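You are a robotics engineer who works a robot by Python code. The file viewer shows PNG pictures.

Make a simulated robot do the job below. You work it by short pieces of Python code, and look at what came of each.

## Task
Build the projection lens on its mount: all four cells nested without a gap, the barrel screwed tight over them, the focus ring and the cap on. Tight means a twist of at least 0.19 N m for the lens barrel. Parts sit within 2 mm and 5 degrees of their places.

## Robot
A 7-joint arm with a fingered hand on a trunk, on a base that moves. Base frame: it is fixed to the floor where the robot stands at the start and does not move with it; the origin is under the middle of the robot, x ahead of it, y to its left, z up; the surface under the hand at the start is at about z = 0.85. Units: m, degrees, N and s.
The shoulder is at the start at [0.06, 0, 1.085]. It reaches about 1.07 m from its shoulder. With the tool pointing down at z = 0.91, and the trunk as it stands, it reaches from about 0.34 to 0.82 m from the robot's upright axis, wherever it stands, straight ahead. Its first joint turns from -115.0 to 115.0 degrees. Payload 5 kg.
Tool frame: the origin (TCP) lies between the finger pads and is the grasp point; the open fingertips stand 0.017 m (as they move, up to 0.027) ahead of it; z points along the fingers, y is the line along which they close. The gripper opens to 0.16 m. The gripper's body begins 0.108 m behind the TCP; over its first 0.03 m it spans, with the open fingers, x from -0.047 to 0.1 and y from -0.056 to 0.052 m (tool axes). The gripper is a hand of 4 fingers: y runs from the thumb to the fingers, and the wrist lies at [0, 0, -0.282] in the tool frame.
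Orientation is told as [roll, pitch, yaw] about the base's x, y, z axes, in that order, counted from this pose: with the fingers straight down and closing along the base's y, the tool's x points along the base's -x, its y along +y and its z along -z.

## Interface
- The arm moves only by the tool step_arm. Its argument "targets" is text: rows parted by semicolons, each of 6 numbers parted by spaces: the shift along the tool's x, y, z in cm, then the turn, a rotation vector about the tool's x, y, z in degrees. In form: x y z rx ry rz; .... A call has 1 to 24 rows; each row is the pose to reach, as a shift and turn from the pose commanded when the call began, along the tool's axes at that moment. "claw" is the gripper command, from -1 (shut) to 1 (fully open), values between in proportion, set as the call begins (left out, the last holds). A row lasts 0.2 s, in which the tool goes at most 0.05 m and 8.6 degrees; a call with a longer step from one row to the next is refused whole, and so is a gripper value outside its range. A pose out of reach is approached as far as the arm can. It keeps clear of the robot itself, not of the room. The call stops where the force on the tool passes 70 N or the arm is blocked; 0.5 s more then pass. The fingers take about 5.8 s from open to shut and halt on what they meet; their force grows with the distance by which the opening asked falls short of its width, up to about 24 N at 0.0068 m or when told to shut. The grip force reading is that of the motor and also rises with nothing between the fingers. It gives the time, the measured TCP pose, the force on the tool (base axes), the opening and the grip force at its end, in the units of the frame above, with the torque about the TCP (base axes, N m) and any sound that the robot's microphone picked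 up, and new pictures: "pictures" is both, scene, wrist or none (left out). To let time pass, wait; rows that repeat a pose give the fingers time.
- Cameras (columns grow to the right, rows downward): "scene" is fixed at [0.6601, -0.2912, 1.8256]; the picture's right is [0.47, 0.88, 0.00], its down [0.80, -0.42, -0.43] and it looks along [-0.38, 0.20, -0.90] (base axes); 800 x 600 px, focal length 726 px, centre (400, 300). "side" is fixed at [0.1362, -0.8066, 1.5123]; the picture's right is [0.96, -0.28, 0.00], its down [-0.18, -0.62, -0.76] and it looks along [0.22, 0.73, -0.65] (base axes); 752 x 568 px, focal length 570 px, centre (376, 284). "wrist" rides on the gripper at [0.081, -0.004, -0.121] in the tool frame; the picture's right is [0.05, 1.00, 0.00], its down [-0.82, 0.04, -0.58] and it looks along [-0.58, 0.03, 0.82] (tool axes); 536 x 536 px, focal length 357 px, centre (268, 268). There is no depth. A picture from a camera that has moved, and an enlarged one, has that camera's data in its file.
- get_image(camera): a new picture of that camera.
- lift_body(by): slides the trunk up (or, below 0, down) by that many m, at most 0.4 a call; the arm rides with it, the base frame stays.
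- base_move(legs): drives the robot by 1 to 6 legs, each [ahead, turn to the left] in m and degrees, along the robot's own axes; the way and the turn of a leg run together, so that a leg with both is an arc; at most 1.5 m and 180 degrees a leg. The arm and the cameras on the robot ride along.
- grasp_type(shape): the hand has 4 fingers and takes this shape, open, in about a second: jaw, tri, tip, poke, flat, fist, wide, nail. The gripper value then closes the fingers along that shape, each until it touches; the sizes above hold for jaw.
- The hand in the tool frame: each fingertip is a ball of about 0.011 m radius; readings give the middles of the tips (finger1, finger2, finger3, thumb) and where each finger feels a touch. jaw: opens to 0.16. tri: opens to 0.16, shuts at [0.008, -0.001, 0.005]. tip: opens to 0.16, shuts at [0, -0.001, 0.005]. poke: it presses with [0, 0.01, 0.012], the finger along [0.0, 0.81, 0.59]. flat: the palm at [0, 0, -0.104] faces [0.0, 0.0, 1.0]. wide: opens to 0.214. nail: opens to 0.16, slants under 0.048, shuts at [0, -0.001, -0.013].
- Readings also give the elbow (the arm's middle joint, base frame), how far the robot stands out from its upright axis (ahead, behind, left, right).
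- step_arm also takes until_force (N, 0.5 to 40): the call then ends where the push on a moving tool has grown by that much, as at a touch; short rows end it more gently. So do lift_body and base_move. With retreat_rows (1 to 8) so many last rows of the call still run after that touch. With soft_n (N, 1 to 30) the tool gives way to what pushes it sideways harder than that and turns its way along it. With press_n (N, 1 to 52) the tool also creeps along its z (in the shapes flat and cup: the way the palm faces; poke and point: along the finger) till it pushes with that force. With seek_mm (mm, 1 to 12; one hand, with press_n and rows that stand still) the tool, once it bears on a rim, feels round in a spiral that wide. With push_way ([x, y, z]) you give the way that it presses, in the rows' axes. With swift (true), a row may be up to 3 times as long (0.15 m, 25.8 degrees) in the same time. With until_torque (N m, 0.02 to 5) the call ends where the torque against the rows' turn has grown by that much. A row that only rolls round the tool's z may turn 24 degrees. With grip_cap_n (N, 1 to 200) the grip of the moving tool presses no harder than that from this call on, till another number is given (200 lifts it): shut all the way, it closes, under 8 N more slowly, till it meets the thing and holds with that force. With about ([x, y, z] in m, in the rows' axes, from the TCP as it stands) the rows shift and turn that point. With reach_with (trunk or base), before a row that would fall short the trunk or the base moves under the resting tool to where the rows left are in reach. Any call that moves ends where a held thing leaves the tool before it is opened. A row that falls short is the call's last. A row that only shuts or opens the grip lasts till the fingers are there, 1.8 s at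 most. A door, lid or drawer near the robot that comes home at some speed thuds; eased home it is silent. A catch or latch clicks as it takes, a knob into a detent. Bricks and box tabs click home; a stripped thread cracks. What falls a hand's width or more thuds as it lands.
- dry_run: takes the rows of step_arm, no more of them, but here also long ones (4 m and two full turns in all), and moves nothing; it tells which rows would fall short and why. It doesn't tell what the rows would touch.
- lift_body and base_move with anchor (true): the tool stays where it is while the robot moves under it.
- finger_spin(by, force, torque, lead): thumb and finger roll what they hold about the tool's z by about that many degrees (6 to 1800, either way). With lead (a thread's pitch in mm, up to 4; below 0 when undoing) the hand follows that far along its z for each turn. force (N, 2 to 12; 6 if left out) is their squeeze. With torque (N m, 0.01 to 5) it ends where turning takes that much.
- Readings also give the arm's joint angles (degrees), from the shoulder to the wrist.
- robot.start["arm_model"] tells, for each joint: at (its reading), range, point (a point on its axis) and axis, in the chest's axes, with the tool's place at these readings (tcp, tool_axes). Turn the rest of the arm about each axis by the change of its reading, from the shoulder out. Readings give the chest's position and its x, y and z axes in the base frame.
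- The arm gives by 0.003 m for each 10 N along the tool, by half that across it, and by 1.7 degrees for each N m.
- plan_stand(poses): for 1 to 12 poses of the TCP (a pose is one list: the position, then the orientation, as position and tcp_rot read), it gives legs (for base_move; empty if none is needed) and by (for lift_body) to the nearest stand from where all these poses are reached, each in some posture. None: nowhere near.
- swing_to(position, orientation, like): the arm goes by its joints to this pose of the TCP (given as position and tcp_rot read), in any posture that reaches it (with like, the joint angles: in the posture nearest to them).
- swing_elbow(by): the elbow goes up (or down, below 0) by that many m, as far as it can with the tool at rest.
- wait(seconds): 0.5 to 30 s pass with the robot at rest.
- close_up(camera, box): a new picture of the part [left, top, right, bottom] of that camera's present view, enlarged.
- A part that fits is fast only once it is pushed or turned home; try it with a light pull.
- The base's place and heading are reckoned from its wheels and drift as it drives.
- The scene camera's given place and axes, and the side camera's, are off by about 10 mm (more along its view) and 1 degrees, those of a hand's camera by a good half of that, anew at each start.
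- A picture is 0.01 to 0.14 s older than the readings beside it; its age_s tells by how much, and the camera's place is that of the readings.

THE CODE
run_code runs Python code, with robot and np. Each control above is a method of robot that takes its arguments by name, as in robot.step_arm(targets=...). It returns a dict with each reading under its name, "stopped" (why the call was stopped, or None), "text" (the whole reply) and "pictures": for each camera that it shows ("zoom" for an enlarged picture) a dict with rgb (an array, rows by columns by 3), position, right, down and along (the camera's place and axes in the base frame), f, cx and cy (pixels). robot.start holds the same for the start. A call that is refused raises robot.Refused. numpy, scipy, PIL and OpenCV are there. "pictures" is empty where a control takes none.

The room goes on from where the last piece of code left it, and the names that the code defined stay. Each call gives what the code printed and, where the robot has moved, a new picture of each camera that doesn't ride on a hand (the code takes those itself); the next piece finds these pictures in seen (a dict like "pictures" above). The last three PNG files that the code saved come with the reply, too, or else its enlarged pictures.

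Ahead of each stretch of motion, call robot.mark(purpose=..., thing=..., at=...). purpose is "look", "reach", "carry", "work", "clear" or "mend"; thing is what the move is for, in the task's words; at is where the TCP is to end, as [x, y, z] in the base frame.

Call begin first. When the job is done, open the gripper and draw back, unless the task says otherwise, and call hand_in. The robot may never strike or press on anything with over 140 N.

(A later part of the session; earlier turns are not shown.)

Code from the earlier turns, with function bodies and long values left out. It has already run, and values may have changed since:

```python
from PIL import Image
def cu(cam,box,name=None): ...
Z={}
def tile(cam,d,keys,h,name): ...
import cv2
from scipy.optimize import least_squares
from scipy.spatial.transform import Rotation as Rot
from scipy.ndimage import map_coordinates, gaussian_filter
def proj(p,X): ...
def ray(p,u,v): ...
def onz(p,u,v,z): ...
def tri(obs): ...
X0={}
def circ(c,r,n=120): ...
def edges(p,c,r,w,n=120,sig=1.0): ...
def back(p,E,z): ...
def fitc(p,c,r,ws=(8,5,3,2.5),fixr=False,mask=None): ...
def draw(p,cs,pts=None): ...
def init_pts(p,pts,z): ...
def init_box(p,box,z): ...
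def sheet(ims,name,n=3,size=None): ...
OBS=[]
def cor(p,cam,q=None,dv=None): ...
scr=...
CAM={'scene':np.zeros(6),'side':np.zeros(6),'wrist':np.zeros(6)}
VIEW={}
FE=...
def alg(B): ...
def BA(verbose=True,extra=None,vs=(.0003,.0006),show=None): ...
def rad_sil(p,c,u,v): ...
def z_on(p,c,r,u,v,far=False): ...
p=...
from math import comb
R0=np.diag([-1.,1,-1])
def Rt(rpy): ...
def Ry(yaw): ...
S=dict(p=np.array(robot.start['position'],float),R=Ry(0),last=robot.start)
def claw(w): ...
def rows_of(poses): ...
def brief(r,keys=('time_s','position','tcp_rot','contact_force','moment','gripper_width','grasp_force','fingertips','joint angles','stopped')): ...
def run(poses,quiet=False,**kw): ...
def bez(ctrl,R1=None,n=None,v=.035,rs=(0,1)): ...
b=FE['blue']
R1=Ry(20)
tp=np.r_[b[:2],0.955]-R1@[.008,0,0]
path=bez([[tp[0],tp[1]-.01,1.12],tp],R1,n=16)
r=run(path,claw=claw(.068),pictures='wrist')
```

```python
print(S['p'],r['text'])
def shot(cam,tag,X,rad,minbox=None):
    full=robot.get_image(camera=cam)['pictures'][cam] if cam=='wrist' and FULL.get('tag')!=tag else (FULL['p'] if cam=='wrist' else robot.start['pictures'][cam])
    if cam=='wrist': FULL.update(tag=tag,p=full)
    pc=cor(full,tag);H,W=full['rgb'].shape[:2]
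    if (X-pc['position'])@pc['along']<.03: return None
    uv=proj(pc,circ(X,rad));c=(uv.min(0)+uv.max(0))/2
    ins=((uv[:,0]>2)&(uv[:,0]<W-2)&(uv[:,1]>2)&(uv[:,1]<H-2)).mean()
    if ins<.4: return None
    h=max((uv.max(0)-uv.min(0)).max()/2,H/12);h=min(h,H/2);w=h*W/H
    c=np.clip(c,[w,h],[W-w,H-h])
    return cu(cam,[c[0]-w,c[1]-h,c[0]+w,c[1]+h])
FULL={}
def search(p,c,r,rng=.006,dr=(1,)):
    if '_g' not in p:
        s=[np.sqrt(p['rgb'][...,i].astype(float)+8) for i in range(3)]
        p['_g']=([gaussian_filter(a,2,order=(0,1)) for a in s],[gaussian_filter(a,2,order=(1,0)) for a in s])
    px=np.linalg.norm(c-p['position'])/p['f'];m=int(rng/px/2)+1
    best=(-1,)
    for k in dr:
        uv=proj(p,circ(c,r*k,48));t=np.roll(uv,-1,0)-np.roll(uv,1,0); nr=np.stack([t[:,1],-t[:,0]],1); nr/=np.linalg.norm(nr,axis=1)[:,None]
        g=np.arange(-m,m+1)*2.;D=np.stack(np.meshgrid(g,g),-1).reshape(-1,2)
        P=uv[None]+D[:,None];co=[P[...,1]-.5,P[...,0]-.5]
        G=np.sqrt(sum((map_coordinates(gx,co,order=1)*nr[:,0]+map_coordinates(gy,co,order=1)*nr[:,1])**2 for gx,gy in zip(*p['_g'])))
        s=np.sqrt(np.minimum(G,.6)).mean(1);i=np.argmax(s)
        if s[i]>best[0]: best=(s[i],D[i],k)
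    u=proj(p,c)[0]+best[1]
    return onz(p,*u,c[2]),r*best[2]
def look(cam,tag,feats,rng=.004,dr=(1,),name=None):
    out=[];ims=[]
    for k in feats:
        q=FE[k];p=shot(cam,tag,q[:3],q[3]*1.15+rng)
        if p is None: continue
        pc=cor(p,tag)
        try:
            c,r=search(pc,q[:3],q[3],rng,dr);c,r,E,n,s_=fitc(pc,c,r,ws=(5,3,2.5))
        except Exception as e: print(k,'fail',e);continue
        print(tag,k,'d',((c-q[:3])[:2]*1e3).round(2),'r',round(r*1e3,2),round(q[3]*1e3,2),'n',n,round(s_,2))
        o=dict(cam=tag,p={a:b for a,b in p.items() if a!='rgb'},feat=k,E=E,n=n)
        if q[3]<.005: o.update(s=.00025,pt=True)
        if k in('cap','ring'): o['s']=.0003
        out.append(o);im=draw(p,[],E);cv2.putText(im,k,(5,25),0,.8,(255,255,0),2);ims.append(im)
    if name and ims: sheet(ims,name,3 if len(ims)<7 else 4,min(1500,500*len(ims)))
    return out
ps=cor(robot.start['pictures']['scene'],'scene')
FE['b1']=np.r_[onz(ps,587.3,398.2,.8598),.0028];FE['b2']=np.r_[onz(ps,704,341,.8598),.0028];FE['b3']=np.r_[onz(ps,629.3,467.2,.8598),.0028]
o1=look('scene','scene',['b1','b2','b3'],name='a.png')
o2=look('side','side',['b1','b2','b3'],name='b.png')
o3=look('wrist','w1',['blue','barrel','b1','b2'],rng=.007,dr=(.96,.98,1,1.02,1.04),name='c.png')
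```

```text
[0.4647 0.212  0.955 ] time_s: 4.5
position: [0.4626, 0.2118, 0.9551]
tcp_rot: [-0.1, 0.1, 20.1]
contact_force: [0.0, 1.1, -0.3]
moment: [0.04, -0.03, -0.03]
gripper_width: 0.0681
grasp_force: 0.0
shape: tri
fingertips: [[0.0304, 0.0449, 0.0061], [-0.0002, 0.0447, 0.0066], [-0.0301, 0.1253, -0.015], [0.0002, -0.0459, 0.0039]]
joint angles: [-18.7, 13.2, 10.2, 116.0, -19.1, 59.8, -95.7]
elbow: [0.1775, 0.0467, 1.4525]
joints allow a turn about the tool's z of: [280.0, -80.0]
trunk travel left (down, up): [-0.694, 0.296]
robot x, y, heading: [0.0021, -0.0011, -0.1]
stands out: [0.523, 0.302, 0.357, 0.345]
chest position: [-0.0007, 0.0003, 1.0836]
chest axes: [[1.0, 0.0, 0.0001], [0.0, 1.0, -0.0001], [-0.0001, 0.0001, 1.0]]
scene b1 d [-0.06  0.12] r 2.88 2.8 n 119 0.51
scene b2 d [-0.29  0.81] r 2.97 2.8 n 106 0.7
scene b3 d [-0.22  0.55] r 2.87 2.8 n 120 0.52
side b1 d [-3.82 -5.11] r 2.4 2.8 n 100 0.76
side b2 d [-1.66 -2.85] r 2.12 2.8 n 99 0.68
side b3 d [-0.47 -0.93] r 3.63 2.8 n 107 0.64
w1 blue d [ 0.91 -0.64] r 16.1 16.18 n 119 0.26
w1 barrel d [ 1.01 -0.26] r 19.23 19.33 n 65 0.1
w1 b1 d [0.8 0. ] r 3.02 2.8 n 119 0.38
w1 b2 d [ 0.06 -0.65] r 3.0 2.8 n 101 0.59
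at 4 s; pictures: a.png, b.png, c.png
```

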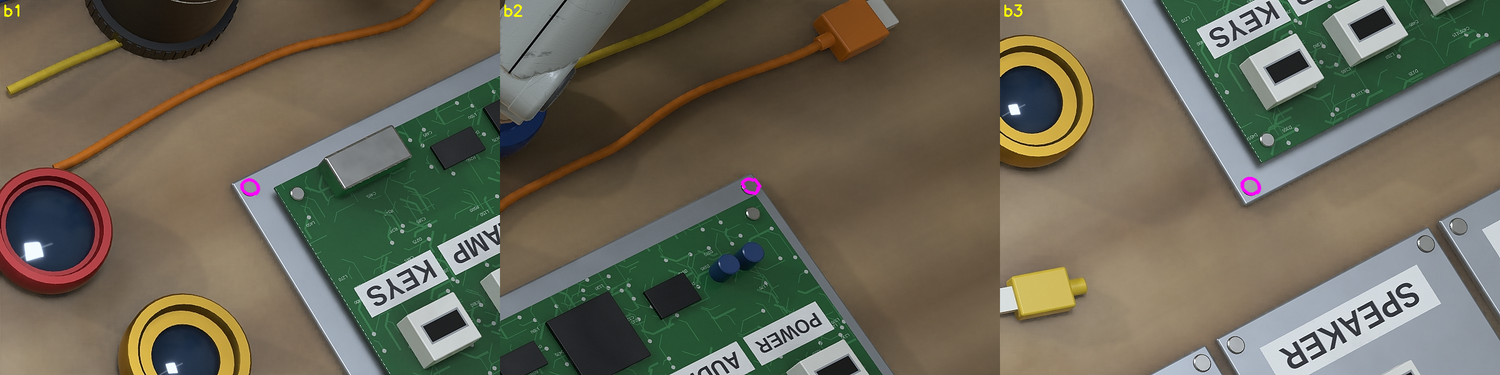

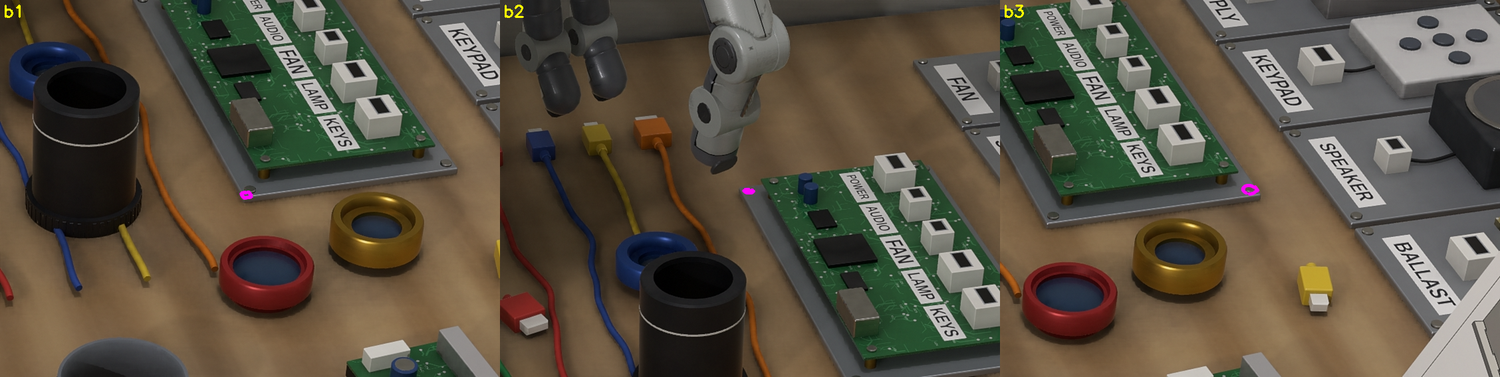

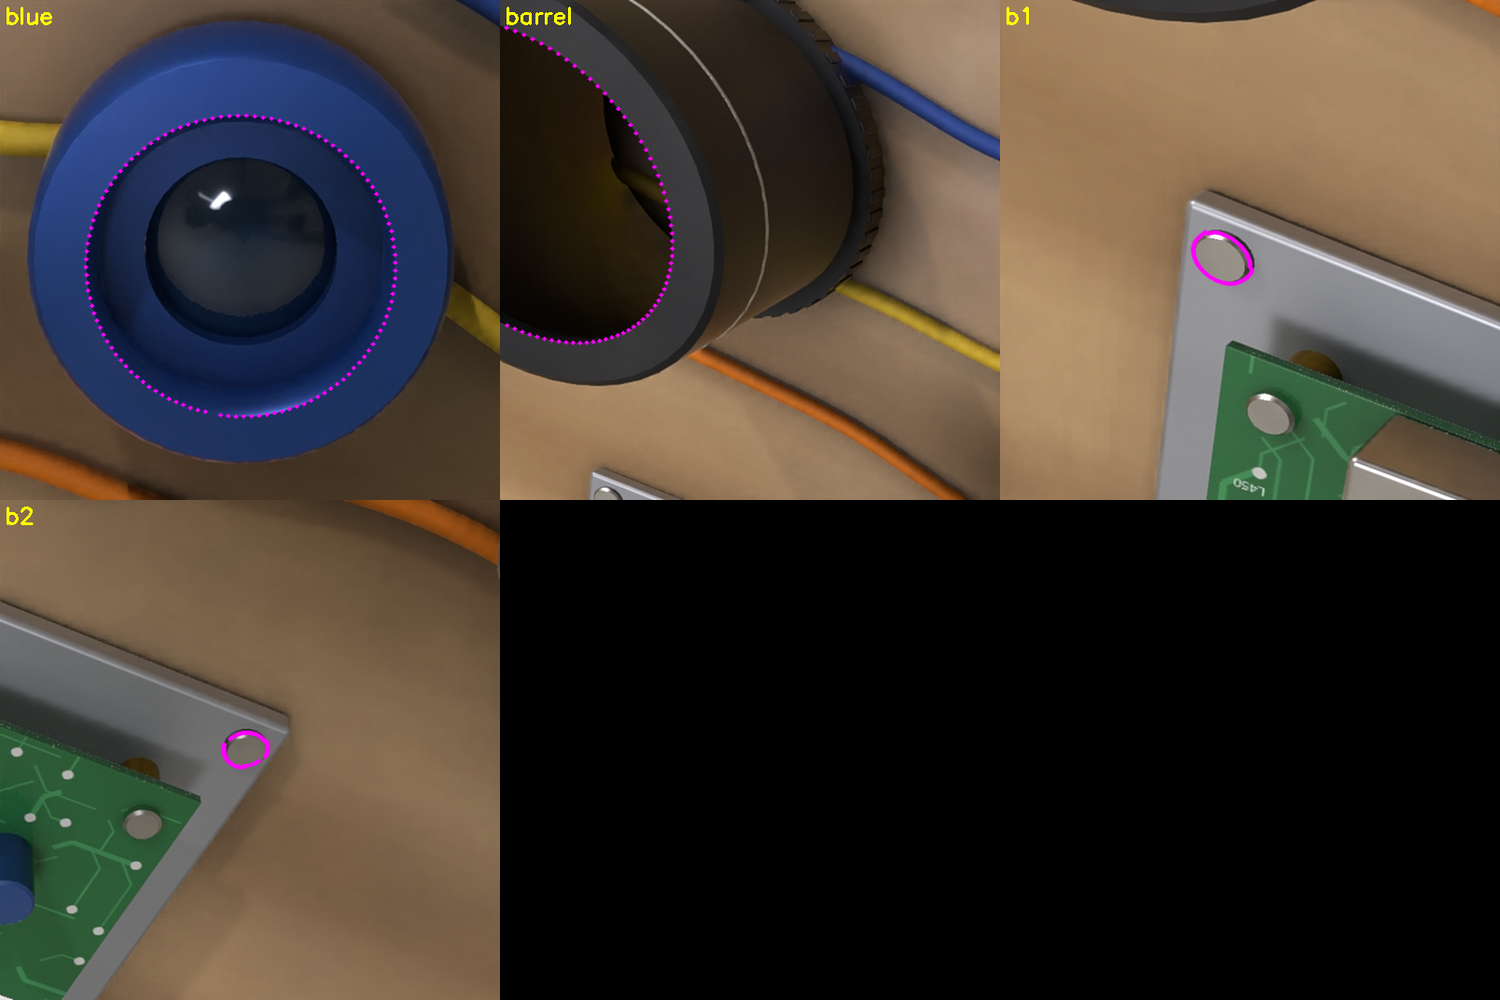

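```python
OBS+=o1+o3
for o in OBS:
    if o['feat'][0]=='b' and len(o['feat'])==2: o['s']=.0004
def ex(C,V,F): return [(F[k][2]-F['s1'][2])/.0003 for k in ('s2','s3','s4','b1','b2','b3') if k in F]
BA(extra=ex)
pw=robot.start['pictures']['wrist']
Rc=lambda p:np.stack([p['right'],p['down'],p['along']],1)
print(S['last']['pictures']['wrist']['position'],FULL['p']['position'])
for rr in (robot.start,S['last']):
    R=Rt(rr['tcp_rot']);p=rr['pictures']['wrist'];print(R.T@(p['position']-rr['position']),'\n',R.T@Rc(p))
Rs=np.array(robot.start['arm_model']['tool_axes']).T
TC_p=R0.T@(pw['position']-robot.start['position']);TC_R=R0.T@Rc(pw)
def toolpose(p):
    R=Rc(p)@np.linalg.inv(TC_R);u,_,vt=np.linalg.svd(R);R=u@vt
    return p['position']-R@TC_p,R
tp_,tR_=toolpose(FULL['p']);print(tp_,Rot.from_matrix(tR_@R0).as_euler('xyz',degrees=True))
ims=[];TIP={}
for cam,tag in (('wrist','w1'),('side','side')):
  for i in (0,1,3):
    X=tp_+tR_@np.array(S['last']['fingertips'][i]);p=shot(cam,tag,X,.018);TIP[cam,i]=(p,X);pc=cor(p,tag)
    d=X-pc['position'];D=np.linalg.norm(d);d/=D;a=np.cross(d,[0,0,1]);a/=np.linalg.norm(a);b=np.cross(d,a);t=np.linspace(0,6.28,50)[:,None]
    ims.append(draw(p,[],proj(pc,X+.011/np.sqrt(1-(.011/D)**2)*(a*np.cos(t)+b*np.sin(t)))))
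sheet(ims[:3],'a.png');sheet(ims[3:],'b.png')
```

```text
cost 40.2271910566435
scene [ 2.   0.  -8.1] [-0.82  0.48  0.73] +- [3.5 3.9 4.4] [0.15 0.14 0.18]
side [ 1.6 -3.2  5.6] [ 0.24 -0.3  -0.17] +- [3.5 3.7 3.9] [0.07 0.15 0.15]
wrist [-0.8  0.1  5. ] [-0.24  0.1   0.13] +- [2.4 3.  4.1] [0.11 0.13 0.17]
w0 [ 0.01 -0.05 -0.06] [-0.002  0.002  0.001]
w1 [-0.02  0.04  0.05] [ 0.005 -0.003 -0.002]
b1 [527.85  83.95 857.6    2.98] [2.88 2.75 4.59 0.71]
b2 [537.89 281.35 857.55   3.  ] [3.05 2.95 4.6  0.71]
b3 [633.52  78.47 857.59   2.91] [3.11 3.05 4.6  1.  ]
barrel [444.59 100.47 921.72  19.37] [2.67 2.51 4.51 0.08]
blue [461.01 210.44 869.22  16.22] [2.76 2.66 4.64 0.08]
cap [ 374.67 -479.75  865.84   28.68] [3.1  2.67 4.65 0.23]
gold [570.27  23.63 872.18  18.2 ] [2.92 2.83 4.58 0.08]
mount [ 380.78 -209.73  878.37   14.23] [2.69 2.4  4.56 0.07]
red [506.56   7.54 869.27  18.9 ] [2.79 2.66 4.57 0.08]
ring [407.64 -70.   880.82  27.09] [2.63 2.43 4.56 0.19]
s1 [ 342.01 -244.85  857.59    3.1 ] [2.69 2.36 4.59 0.71]
s2 [ 345.58 -170.91  857.65    3.  ] [2.62 2.33 4.59 0.71]
s3 [ 419.56 -174.7   857.56    2.77] [2.73 2.49 4.59 0.58]
s4 [ 415.84 -248.69  857.61    2.81] [2.8  2.52 4.59 0.58]
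silver [ 501.65 -209.39  870.28   20.2 ] [2.89 2.71 4.58 0.08]
[0.3877 0.1816 1.076 ] [0.3877 0.1816 1.076 ]
[ 0.081  -0.0017 -0.1212] 
 [[ 0.0511 -0.8148 -0.5775]
 [ 0.9987  0.0418  0.0294]
 [ 0.0001 -0.5782  0.8159]]
[ 0.0809 -0.0028 -0.1208] 
 [[ 0.0527 -0.8143 -0.5781]
 [ 0.9986  0.0427  0.0308]
 [-0.0005 -0.5789  0.8154]]
[0.4631 0.211  0.9547] [-0.0635  0.0551 20.191 ]
at 4 s; pictures: a.png
```

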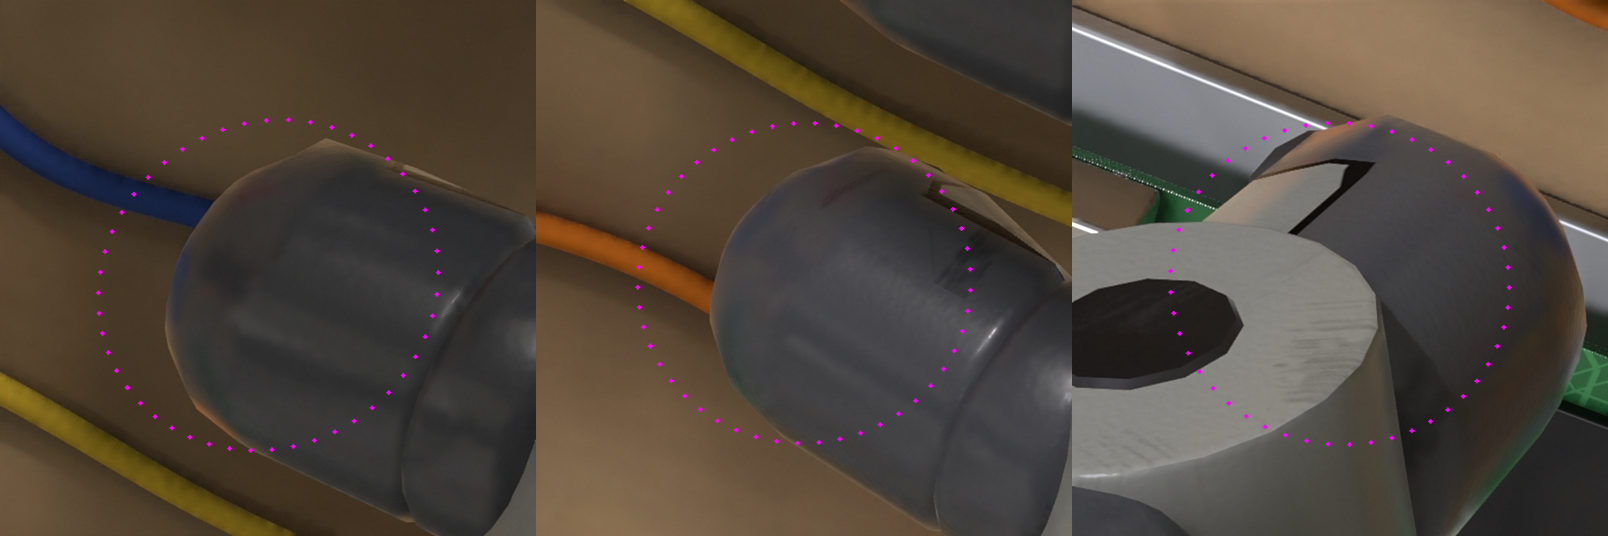

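```python
TC_p=np.array([.081,-.0037,-.121])
tips={0:[(213,200),(185,243),(171,285),(166,325),(174,365),(197,410),(235,437),(245,175)],1:[(226,196),(196,230),(180,272),(174,312),(185,360),(208,395),(245,427),(275,165)],3:[(400,143),(455,182),(492,230),(510,285),(513,330),(500,390),(470,435)]}
FT1=np.array(S['last']['fingertips'])
def intool(p,q=None):
    o=dict(p);o.update(position=TC_p,right=TC_R[:,0],down=TC_R[:,1],along=TC_R[:,2])
    return cor(o,'wrist',CAM['wrist'] if q is None else q,None)
def tipres(q):
    out=[]
    for i,pts in tips.items():
        p=intool(TIP['wrist',i][0],q)
        out+=[np.linalg.norm(np.cross(FT1[i]-p['position'],ray(p,u,v)))-.011 for u,v in pts]
    return np.array(out)
def ex(C,V,F): return [(F[k][2]-F['s1'][2])/.0003 for k in ('s2','s3','s4','b1','b2','b3') if k in F]+list(tipres(C['wrist'])/.001)
BA(extra=ex,vs=(.0006,.001))
print((tipres(CAM['wrist'])*1e3).round(1))
def truetool(tag,p):
    dv=VIEW[tag];o=dict(p);R=Rot.from_rotvec(dv[3:]).as_matrix()@Rc(p);o.update(position=p['position']+dv[:3],right=R[:,0],down=R[:,1],along=R[:,2]);return toolpose(o)
LOG={'w0':dict(cmd=np.array(robot.start['position']),R=Ry(0),rd=robot.start['position'],p=pw),'w1':dict(cmd=S['p'].copy(),R=S['R'],rd=S['last']['position'],p=FULL['p'])}
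tp_,tR_=truetool('w1',FULL['p']);print(tp_,'blue in tool',tR_.T@(FE['blue'][:3]-tp_))
p=cu('side',[350,110,440,178]);pc=cor(p,'side');pts=[]
for i in (0,1,2,3):
    X=tp_+tR_@FT1[i];d=X-pc['position'];D=np.linalg.norm(d);d/=D;a=np.cross(d,[0,0,1]);a/=np.linalg.norm(a);b=np.cross(d,a);t=np.linspace(0,6.28,30)[:,None]
    pts+=list(proj(pc,X+.011*(a*np.cos(t)+b*np.sin(t))))
Image.fromarray(draw(p,[],pts)).resize((1504,1136)).save('a.png')
```

```text
cost 44.31047755453742
scene [-2.1  0.2 -7.9] [-0.82  0.54  0.87] +- [2.3 2.6 2.4] [0.15 0.13 0.15]
side [-0.8 -1.5  3.6] [ 0.24 -0.18 -0.07] +- [2.6 1.8 2.9] [0.07 0.12 0.14]
wrist [-3.9 -1.   3.9] [-0.25  0.01  0.27] +- [0.4 0.5 1.2] [0.11 0.12 0.14]
w0 [ 0.23 -0.06 -0.14] [-0.002 -0.002  0.004]
w1 [-0.23  0.06  0.12] [ 0.01  -0.001 -0.004]
b1 [527.    80.29 858.09   2.98] [1.04 0.77 1.59 0.71]
b2 [537.6  277.48 858.04   3.  ] [1.13 1.1  1.61 0.71]
b3 [632.58  74.51 858.08   2.9 ] [1.25 0.98 1.62 1.  ]
barrel [443.86  97.03 922.15  19.36] [0.83 0.64 1.42 0.08]
blue [460.58 206.84 869.74  16.21] [0.91 0.82 1.64 0.08]
cap [ 372.39 -482.53  866.33   28.65] [1.84 1.76 1.72 0.24]
gold [569.24  19.9  872.66  18.19] [1.08 0.73 1.56 0.08]
mount [ 379.25 -212.74  878.84   14.22] [1.21 1.01 1.55 0.07]
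red [505.53   4.   869.75  18.88] [0.99 0.67 1.55 0.08]
ring [406.47 -73.2  881.29  27.07] [0.99 0.76 1.55 0.2 ]
s1 [ 340.4  -247.72  858.08    3.1 ] [1.3  1.15 1.59 0.71]
s2 [ 344.17 -173.85  858.14    3.  ] [1.16 0.99 1.6  0.71]
s3 [ 418.09 -177.85  858.05    2.77] [1.18 0.94 1.59 0.58]
s4 [ 414.16 -251.76  858.1     2.8 ] [1.33 1.11 1.6  0.58]
silver [ 500.02 -212.74  870.76   20.18] [1.3  1.01 1.58 0.09]
[ 0.3  0.2  0.2  0.2  0.2  0.2 -0.3  0.2 -0.4 -0.1 -0.1  0.1  0.  -0.1 -0.3 -0.5  0.7  0.1 -0.2 -0.3 -0.1  0.4  0.8]
[0.4622 0.2129 0.955 ] blue in tool [ 0.0035 -0.0051  0.0853]
at 4 s; pictures: a.png
```

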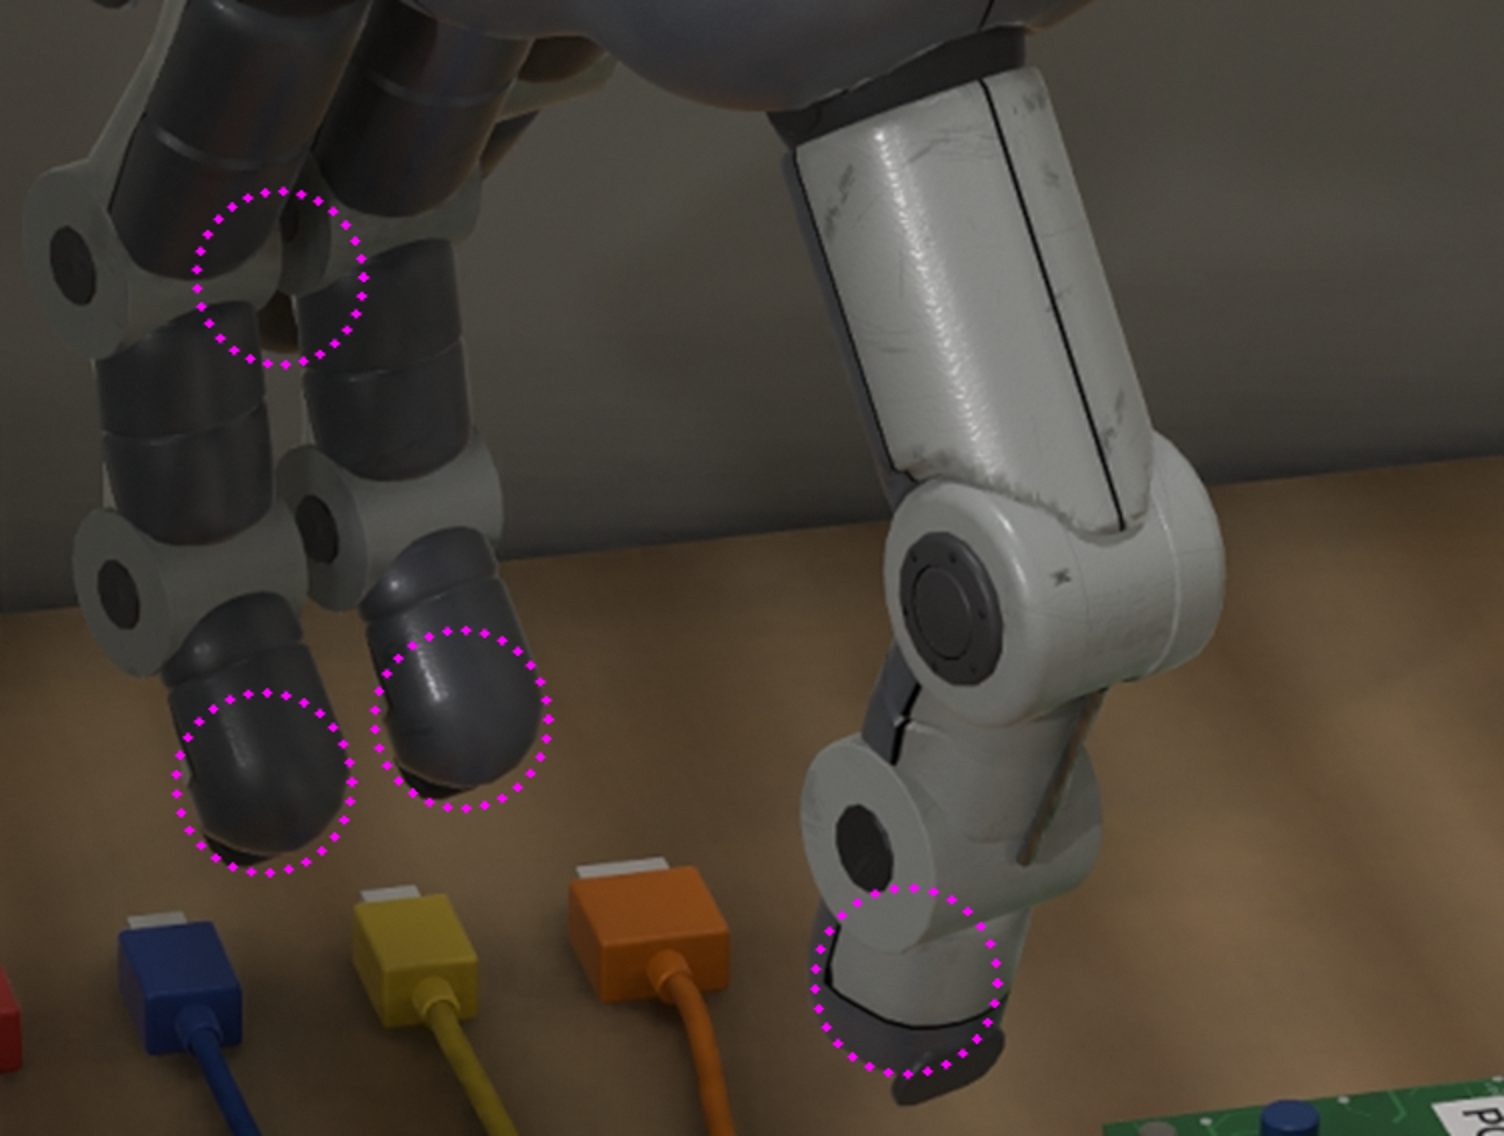

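```python
def Rg(yaw,roll=1.0): return Rt([roll,0,yaw])
off=tp_-S['p'];print('true - commanded',off)
R1=Rg(20)
g=np.r_[FE['blue'][:2],0]-R1@[.008,-.001,.005]; g[2]=.8762
r=run(bez([np.r_[g[:2],.93]-off,g-off],R1,n=6),claw=claw(.062))
r=run([(S['p']-[0,0,.001*i],R1) for i in range(1,10)],until_force=2.0,pictures='wrist')
Image.fromarray(r['pictures']['wrist']['rgb']).save('a.png')
o=look('wrist','w2',['blue','b1','b2'],name='b.png',dr=(.98,1,1.02))
print(toolpose(FULL['p'])[0])
```

```text
true - commanded [-0.0025  0.001   0.    ]
time_s: 6.1
position: [0.4705, 0.2105, 0.8744]
tcp_rot: [0.8, 0.0, 20.0]
contact_force: [0.1, -0.2, 0.3]
moment: [-0.01, 0.0, -0.02]
gripper_width: 0.0604
grasp_force: 0.2
fingertips: [[0.0292, 0.0415, 0.0071], [-0.0004, 0.0413, 0.0066], [-0.031, 0.1247, -0.0139], [-0.0001, -0.0426, 0.0045]]
joint angles: [-18.0, 21.5, 9.8, 118.6, -16.5, 46.8, -91.8]
joints allow a turn about the tool's z of: [360.0, -110.0] | stopped: None

(resynced)
time_s: 8.3
position: [0.4705, 0.2103, 0.8684]
tcp_rot: [0.7, -0.1, 20.0]
contact_force: [-0.1, 0.4, 0.0]
moment: [-0.03, -0.01, -0.01]
gripper_width: 0.0613
grasp_force: 0.0
fingertips: [[0.0292, 0.0415, 0.0071], [-0.0004, 0.0413, 0.0066], [-0.031, 0.1247, -0.0139], [0.0, -0.0439, 0.004]]
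touch: [-, -, -, [0.0015, -0.0485, 0.0179]]
joint angles: [-18.1, 22.2, 9.8, 118.6, -16.5, 45.9, -91.3]
joints allow a turn about the tool's z of: [360.0, -110.0]
stopped in row 9: the force on the tool changed by as much as was asked; the commanded pose now lies on the row's line, as far along as the tool got | stopped: stopped in row 9: the force on the tool changed by as much as was asked; the commanded pose now lies on the row's line, as far along as the tool got

w2 blue d [1.11 1.06] r 16.2 16.21 n 119 0.29
w2 b2 d [0.75 0.65] r 3.03 3.0 n 110 0.37
[0.4718 0.2125 0.8698]
at 8 s; pictures: scene, side, a.png, b.png
```

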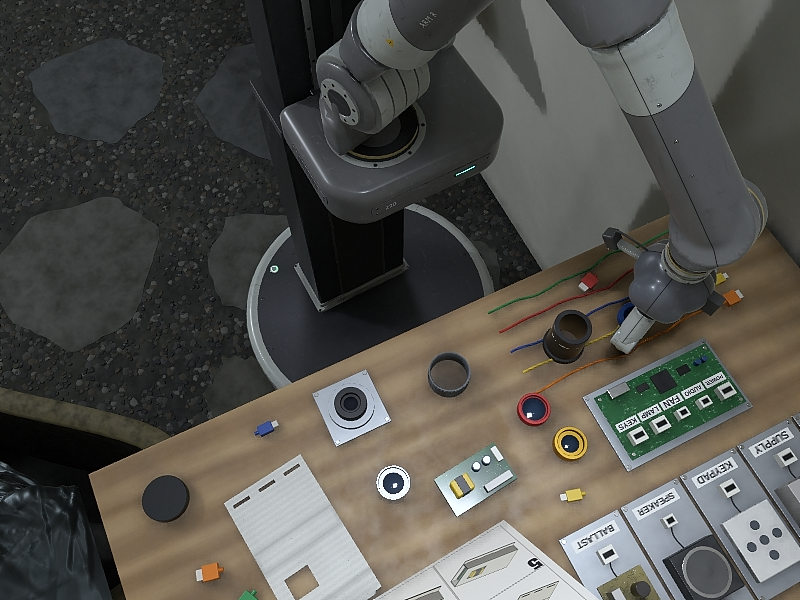

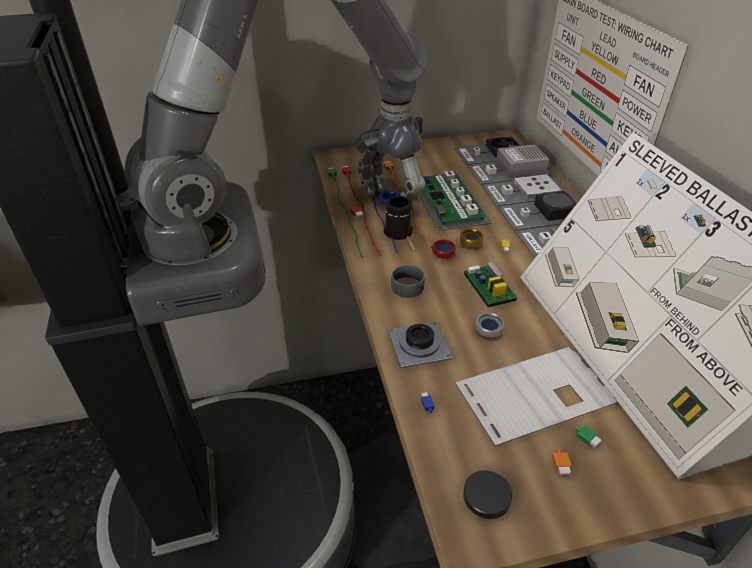

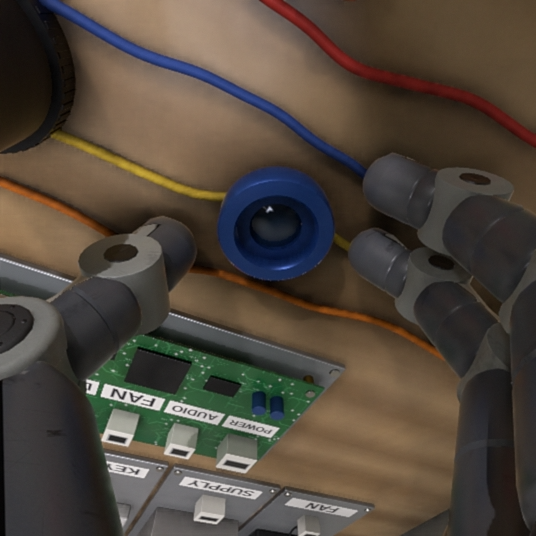

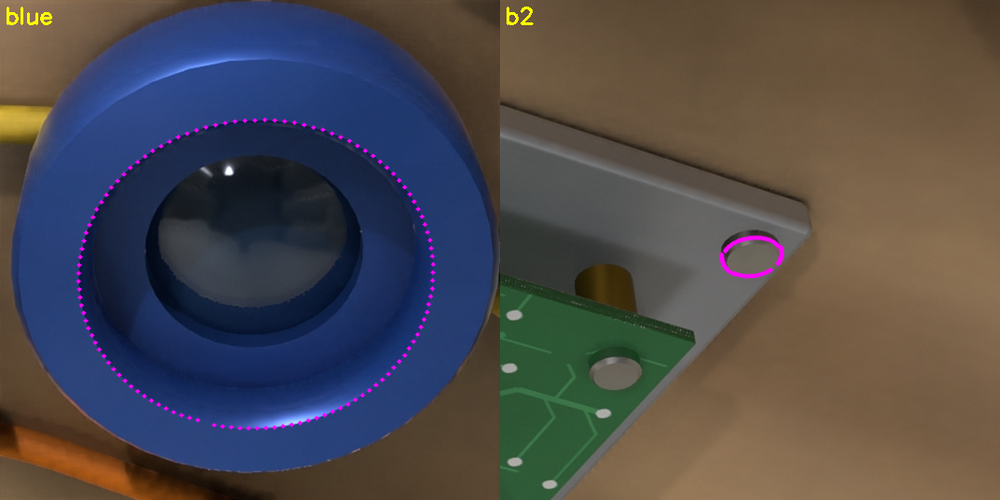

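```python
S['p'][:2]=(g-off)[:2]
LOG['w2']=dict(cmd=S['p'].copy(),R=S['R'],rd=S['last']['position'],p=FULL['p'])
OBS+=o
def run(poses,quiet=False,**kw):
    r=robot.step_arm(targets=rows_of(poses),**kw);S['last']=r
    S['p'],S['R']=np.array(poses[-1][0],float),poses[-1][1]
    if r['stopped'] or 'press_n' in kw or 'soft_n' in kw:
        S['p'][2]=r['position'][2];print('(z resynced)')
    if not quiet or r['stopped']: print('cmd',S['p']);brief(r)
    return r
hold=lambda n:[(S['p'].copy(),S['R'])]*n
r=run(hold(2),claw=-1,grip_cap_n=10,pictures='wrist')
cu('wrist',[140,100,420,380],'a.png');
```

```text
cmd [0.4703 0.2095 0.8684]
time_s: 10.6
position: [0.4706, 0.2102, 0.8684]
tcp_rot: [0.7, -0.1, 20.0]
contact_force: [-0.1, -0.4, 0.7]
mean force: [0.03, -0.32, 1.26]
moment: [0.0, 0.04, -0.01]
gripper_width: 0.0329
grasp_force: 10.2
fingertips: [[0.0302, 0.0223, 0.0067], [0.0004, 0.0267, 0.007], [-0.03, 0.1091, -0.0018], [-0.0004, -0.0321, 0.004]]
touch: [[0.0257, 0.0152, 0.0074], [0.004, 0.0192, 0.007], -, [0.004, -0.0235, 0.005]]
joint angles: [-18.1, 22.2, 9.8, 118.6, -16.5, 45.9, -91.3]
joints allow a turn about the tool's z of: [360.0, -110.0] | stopped: None
at 11 s; pictures: scene, side, a.png
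```

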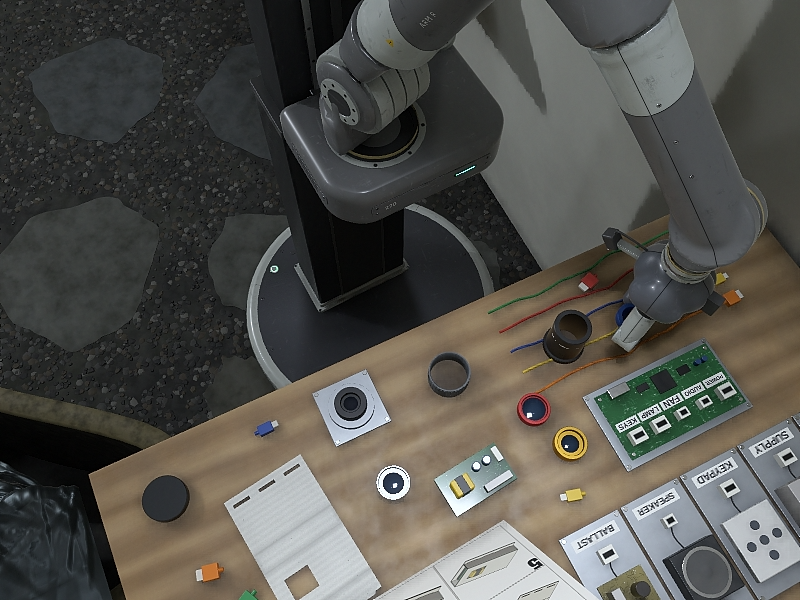

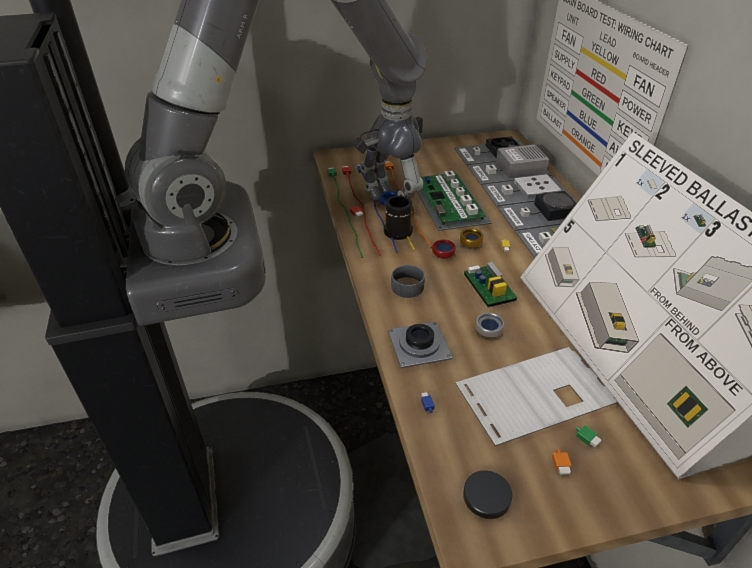

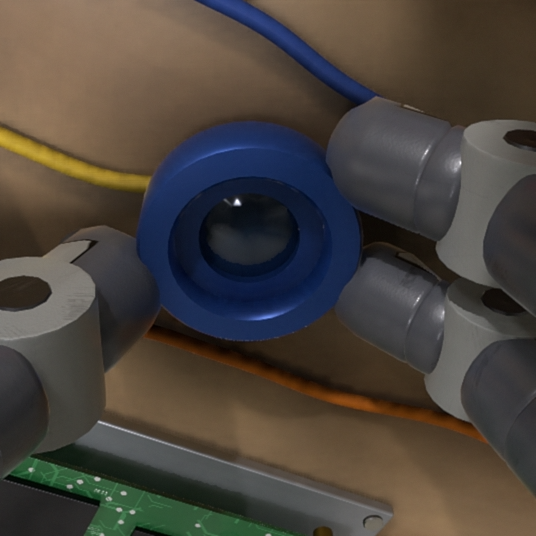

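```python
def fit3(pc,E,c,r):
    d=pc['along'][None]+np.outer((E[:,0]-pc['cx'])/pc['f'],pc['right'])+np.outer((E[:,1]-pc['cy'])/pc['f'],pc['down'])
    def f(q):
        n=np.array([q[3],q[4],1.]);n/=np.linalg.norm(n)
        B=pc['position']+d*(((q[:3]-pc['position'])@n)/(d@n))[:,None]
        return (np.linalg.norm(B-q[:3],axis=1)-r)*1e4
    s=least_squares(f,np.r_[c,0,0],x_scale=[1e-3]*3+[.02]*2,loss='cauchy',f_scale=.5)
    return s.x[:3],s.x[3:],f(s.x).std()/10
def tilted(pc,c,t):
    n=np.array([t[0],t[1],1.]);n/=np.linalg.norm(n);Q=Rot.from_rotvec(np.cross(n,[0,0,1])).as_matrix()
    o=dict(pc);o.update(position=c+Q@(pc['position']-c),right=Q@pc['right'],down=Q@pc['down'],along=Q@pc['along']);return o
def pose3(tag,c,r,rng=.004,name=None,dr=(.96,.98,1,1.02,1.04)):
    p=shot('wrist',tag,c,r*1.15+rng);pc=cor(p,tag)
    c1,r1=search(pc,c,r,rng,dr);c1,r1,E,n,s_=fitc(pc,c1,r1,ws=(8,5));edges(pc,c1,r1,3)
    c2=pc['position']+(c1-pc['position'])*r/r1;t=np.zeros(2)
    for w in (8,4,2.5):
        E=edges(tilted(pc,c2,t),c2,r,w,n=200);c2,t,s_=fit3(pc,E,c2,r)
    if name: Image.fromarray(draw(p,[],E)).save(name)
    tp,tR=truetool(tag,FULL['p']) if tag in VIEW else toolpose(FULL['p'])
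    ct=tR.T@(c2-tp)
    print(tag,'centre',(c2*1e3).round(2),'tilt(deg, toward x,y)',np.degrees(t).round(2),'in tool',(ct*1e3).round(2),'n',len(E),'rms',round(s_,3))
    return c2,t,ct
c,t,ct=pose3('w3',FE['blue'][:3],FE['blue'][3],name='a.png')
BA(extra=ex,vs=(.0008,.001),show=['blue','mount'])
if np.degrees(np.hypot(*t))<3:
    M=FE['mount'][:3];R1=Rg(0)
    tp=M+[0,0,.0165+.03]-R1@ct
    robot.mark(purpose='carry',thing='blue cell',at=list(tp-[0,0,.034]))
    p0=S['p']
    path=bez([[p0[0],p0[1],1.03],[p0[0],.17,1.0],[tp[0],tp[1],1.0],tp],R1,n=20,rs=(.1,.9))
    print(np.array([p for p,_ in path]))
    r=run(path,pictures='wrist');Image.fromarray(r['pictures']['wrist']['rgb']).save('b.png')
```

```text
w3 centre [461.49 205.3  869.75] tilt(deg, toward x,y) [-0.34  0.65] in tool [12.16 -2.94  0.07] n 200 rms 0.02
cost 47.32397236998038
scene [-2.4  0.6 -8.5] [-0.81  0.57  0.88] +- [2.4 2.6 2.7] [0.15 0.13 0.15]
side [-0.9 -1.1  3.2] [ 0.26 -0.16 -0.07] +- [2.8 1.7 3.1] [0.07 0.13 0.14]
wrist [-4.  -1.1  3.9] [-0.28  0.04  0.3 ] +- [0.4 0.4 1.2] [0.11 0.12 0.15]
w0 [ 0.48  0.03 -0.11] [-0.003  0.001 -0.002]
w1 [0.2  0.52 0.06] [ 0.013 -0.005 -0.002]
w2 [-0.68 -0.53  0.02] [0.001 0.002 0.004]
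blue [461.1  207.4  869.5   16.23] [0.88 0.76 1.52 0.08]
mount [ 379.57 -212.58  878.45   14.23] [1.28 1.09 1.45 0.07]
[[ 0.4703  0.2095  0.8723]
 [ 0.4703  0.2093  0.8833]
 [ 0.4702  0.2086  0.9006]
 [ 0.47    0.2058  0.9234]
 [ 0.4689  0.1973  0.9497]
 [ 0.4658  0.1766  0.9731]
 [ 0.4605  0.145   0.9867]
 [ 0.4541  0.1088  0.9928]
 [ 0.447   0.0706  0.9946]
 [ 0.4397  0.0316  0.9938]
 [ 0.4322 -0.0073  0.9912]
 [ 0.4248 -0.0453  0.9872]
 [ 0.4176 -0.0815  0.982 ]
 [ 0.4109 -0.1152  0.9758]
 [ 0.4048 -0.1454  0.9684]
 [ 0.3996 -0.1713  0.9597]
 [ 0.3954 -0.1915  0.9498]
 [ 0.3928 -0.2045  0.9387]
 [ 0.3918 -0.2093  0.9289]
 [ 0.3917 -0.2096  0.9251]]
cmd [ 0.3917 -0.2096  0.9251]
time_s: 15.0
position: [0.3909, -0.209, 0.926]
tcp_rot: [1.1, 0.0, 0.1]
contact_force: [-0.7, 0.2, -0.8]
moment: [0.04, 0.0, -0.03]
gripper_width: 0.0326
grasp_force: 9.3
fingertips: [[0.0302, 0.0223, 0.0067], [0.0004, 0.0267, 0.007], [-0.0298, 0.1055, 0.0003], [-0.0004, -0.0321, 0.004]]
touch: [[0.0263, 0.015, 0.0069], [0.0039, 0.0182, 0.0066], -, [0.0038, -0.0224, 0.0048]]
joint angles: [16.8, 8.4, -17.0, 128.1, -9.0, 52.0, -140.7]
joints allow a turn about the tool's z of: [360.0, -30.0] | stopped: None
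at 15 s; pictures: scene, side, a.png, b.png
```

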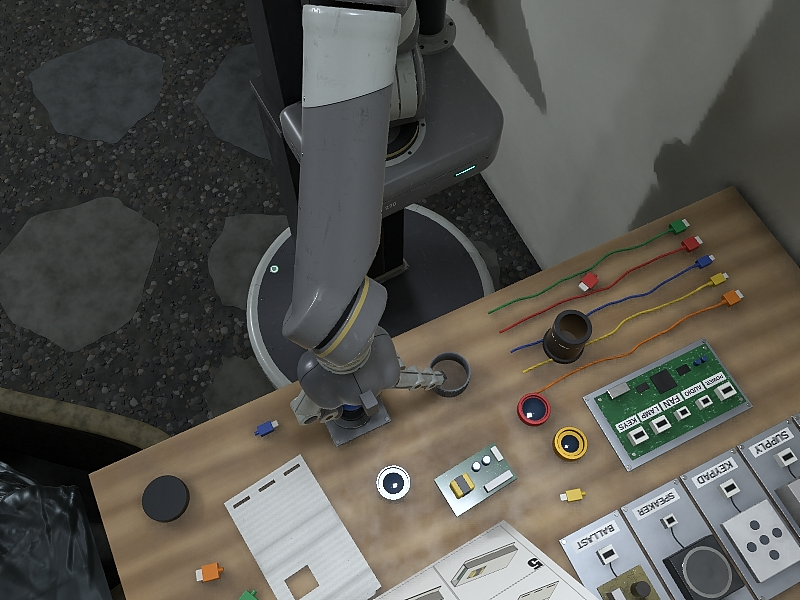

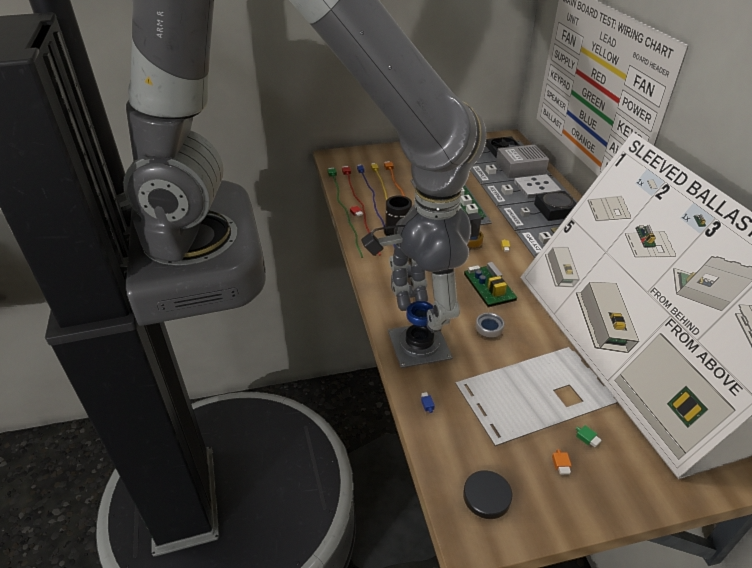

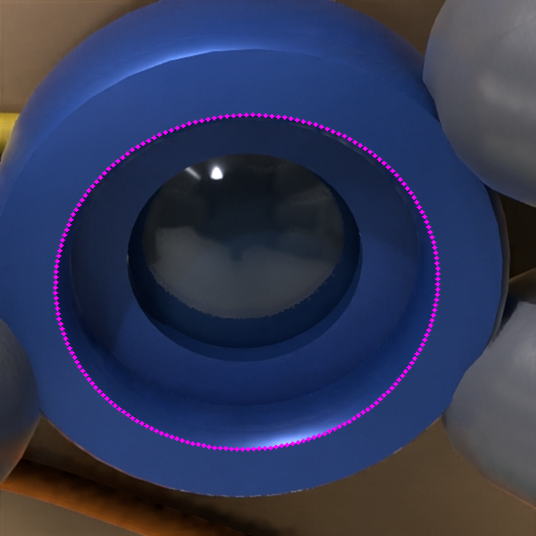

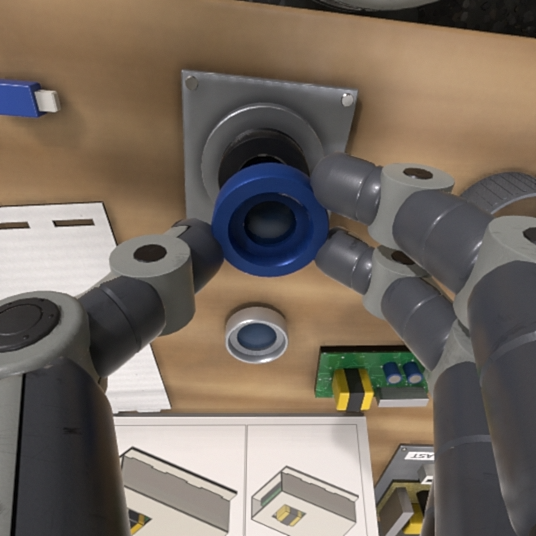

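```python
o=look('wrist','w4',['s1','s2','silver'],name='a.png',dr=(.98,1,1.02))
OBS+=o
LOG['w4']=dict(cmd=S['p'].copy(),R=S['R'],rd=S['last']['position'],p=FULL['p'])
BA(extra=ex,vs=(.001,.001))
for k,v in LOG.items():
    a,b=truetool(k,v['p']);print(k,'true-cmd',((a-v['cmd'])*1e3).round(2),'true-read',((a-v['rd'])*1e3).round(2),Rot.from_matrix(b@v['R'].T).as_rotvec(degrees=True).round(2))
tp_,tR_=truetool('w4',FULL['p'])
c,t,ct=pose3('w4',tp_+tR_@ct,FE['blue'][3])
M=FE['mount'][:3];print('offset',(c-M)*1e3)
def overlay(cam,tag,X,rad,cs,name=None,big=2):
    p=shot(cam,tag,X,rad);pc=cor(p,tag);o=dict(pc);o.update(rgb=cv2.resize(p['rgb'],None,fx=big,fy=big,interpolation=cv2.INTER_CUBIC),f=p['f']*big,cx=p['cx']*big,cy=p['cy']*big)
    o['rgb']=(255*(o['rgb']/255.)**.7).astype(np.uint8)
    im=draw(o,cs)
    if name: Image.fromarray(im).save(name)
    return o
dz=lambda z:np.array([0,0,z])
cs=[(c,FE['blue'][3]),(c-dz(.0118),.0222),(M,FE['mount'][3]),(M-dz(.001),.0223),(M-dz(.0137),.0316)]
overlay('side','side',M+dz(.02),.05,cs,'b.png');overlay('wrist','w4',M,.045,cs,'c.png');
```

```text
w4 s1 d [-0.83  0.43] r 3.01 3.1 n 113 0.31
w4 s2 d [-0.67  0.08] r 2.92 3.0 n 114 0.7
w4 silver d [-0.64  0.52] r 20.24 20.2 n 112 0.29
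cost 49.107287068227016
scene [-2.1  0.6 -8.2] [-0.79  0.56  0.92] +- [2.3 2.6 2.4] [0.15 0.13 0.12]
side [-1.7 -1.3  3.5] [ 0.25 -0.13 -0.03] +- [2.3 1.5 2.6] [0.07 0.11 0.11]
wrist [-3.9 -1.   3.9] [-0.24 -0.    0.34] +- [0.4 0.4 1.2] [0.1  0.11 0.12]
w0 [ 0.36  0.16 -0.19] [-0.002 -0.003  0.014]
w1 [0.14 0.58 0.01] [ 0.011 -0.005 -0.003]
w2 [-0.85 -0.56  0.1 ] [0.002 0.    0.004]
w4 [ 0.36 -0.17  0.03] [-0.001  0.006 -0.018]
b1 [527.27  80.7  857.74   2.98] [1.01 0.78 1.41 0.71]
b2 [538.09 277.96 857.66   3.02] [1.14 1.07 1.4  0.58]
b3 [632.91  74.82 857.72   2.9 ] [1.19 0.95 1.42 1.  ]
barrel [444.11  97.51 921.92  19.37] [0.85 0.69 1.3  0.07]
blue [460.94 207.38 869.57  16.22] [0.94 0.85 1.42 0.07]
cap [ 371.99 -482.34  865.91   28.67] [1.51 1.45 1.52 0.23]
gold [569.48  20.21 872.39  18.2 ] [1.02 0.73 1.38 0.08]
mount [ 379.13 -212.38  878.5    14.23] [1.03 0.85 1.36 0.07]
red [505.71   4.37 869.47  18.89] [0.94 0.67 1.37 0.08]
ring [406.52 -72.79 880.99  27.09] [0.9  0.7  1.38 0.19]
s1 [ 340.17 -247.33  857.72    3.07] [1.08 0.94 1.39 0.58]
s2 [ 344.09 -173.54  857.84    2.97] [0.98 0.83 1.41 0.58]
s3 [ 418.03 -177.5   857.7     2.77] [1.02 0.8  1.4  0.58]
s4 [ 414.03 -251.45  857.73    2.8 ] [1.12 0.93 1.4  0.58]
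silver [ 499.98 -212.48  870.41   20.2 ] [1.12 0.86 1.38 0.07]
w0 true-cmd [0.37 2.18 0.01] true-read [0.37 2.18 0.01] [-0.   -0.    0.01]
w1 true-cmd [-2.13  1.49 -0.06] true-read [-0.06  1.66 -0.16] [-0.07  0.02  0.19]
w2 true-cmd [0.7  2.44 1.47] true-read [0.5  1.6  1.47] [-0.24 -0.1   0.15]
w4 true-cmd [-0.3   2.04  0.68] true-read [ 0.53  1.4  -0.25] [0.14 0.06 0.05]
w4 centre [ 379.27 -210.49  925.36] tilt(deg, toward x,y) [0.4  0.74] in tool [12.16 -2.89  0.35] n 199 rms 0.028
offset [ 0.1418  1.887  46.8614]
at 15 s; pictures: a.png, b.png, c.png
```

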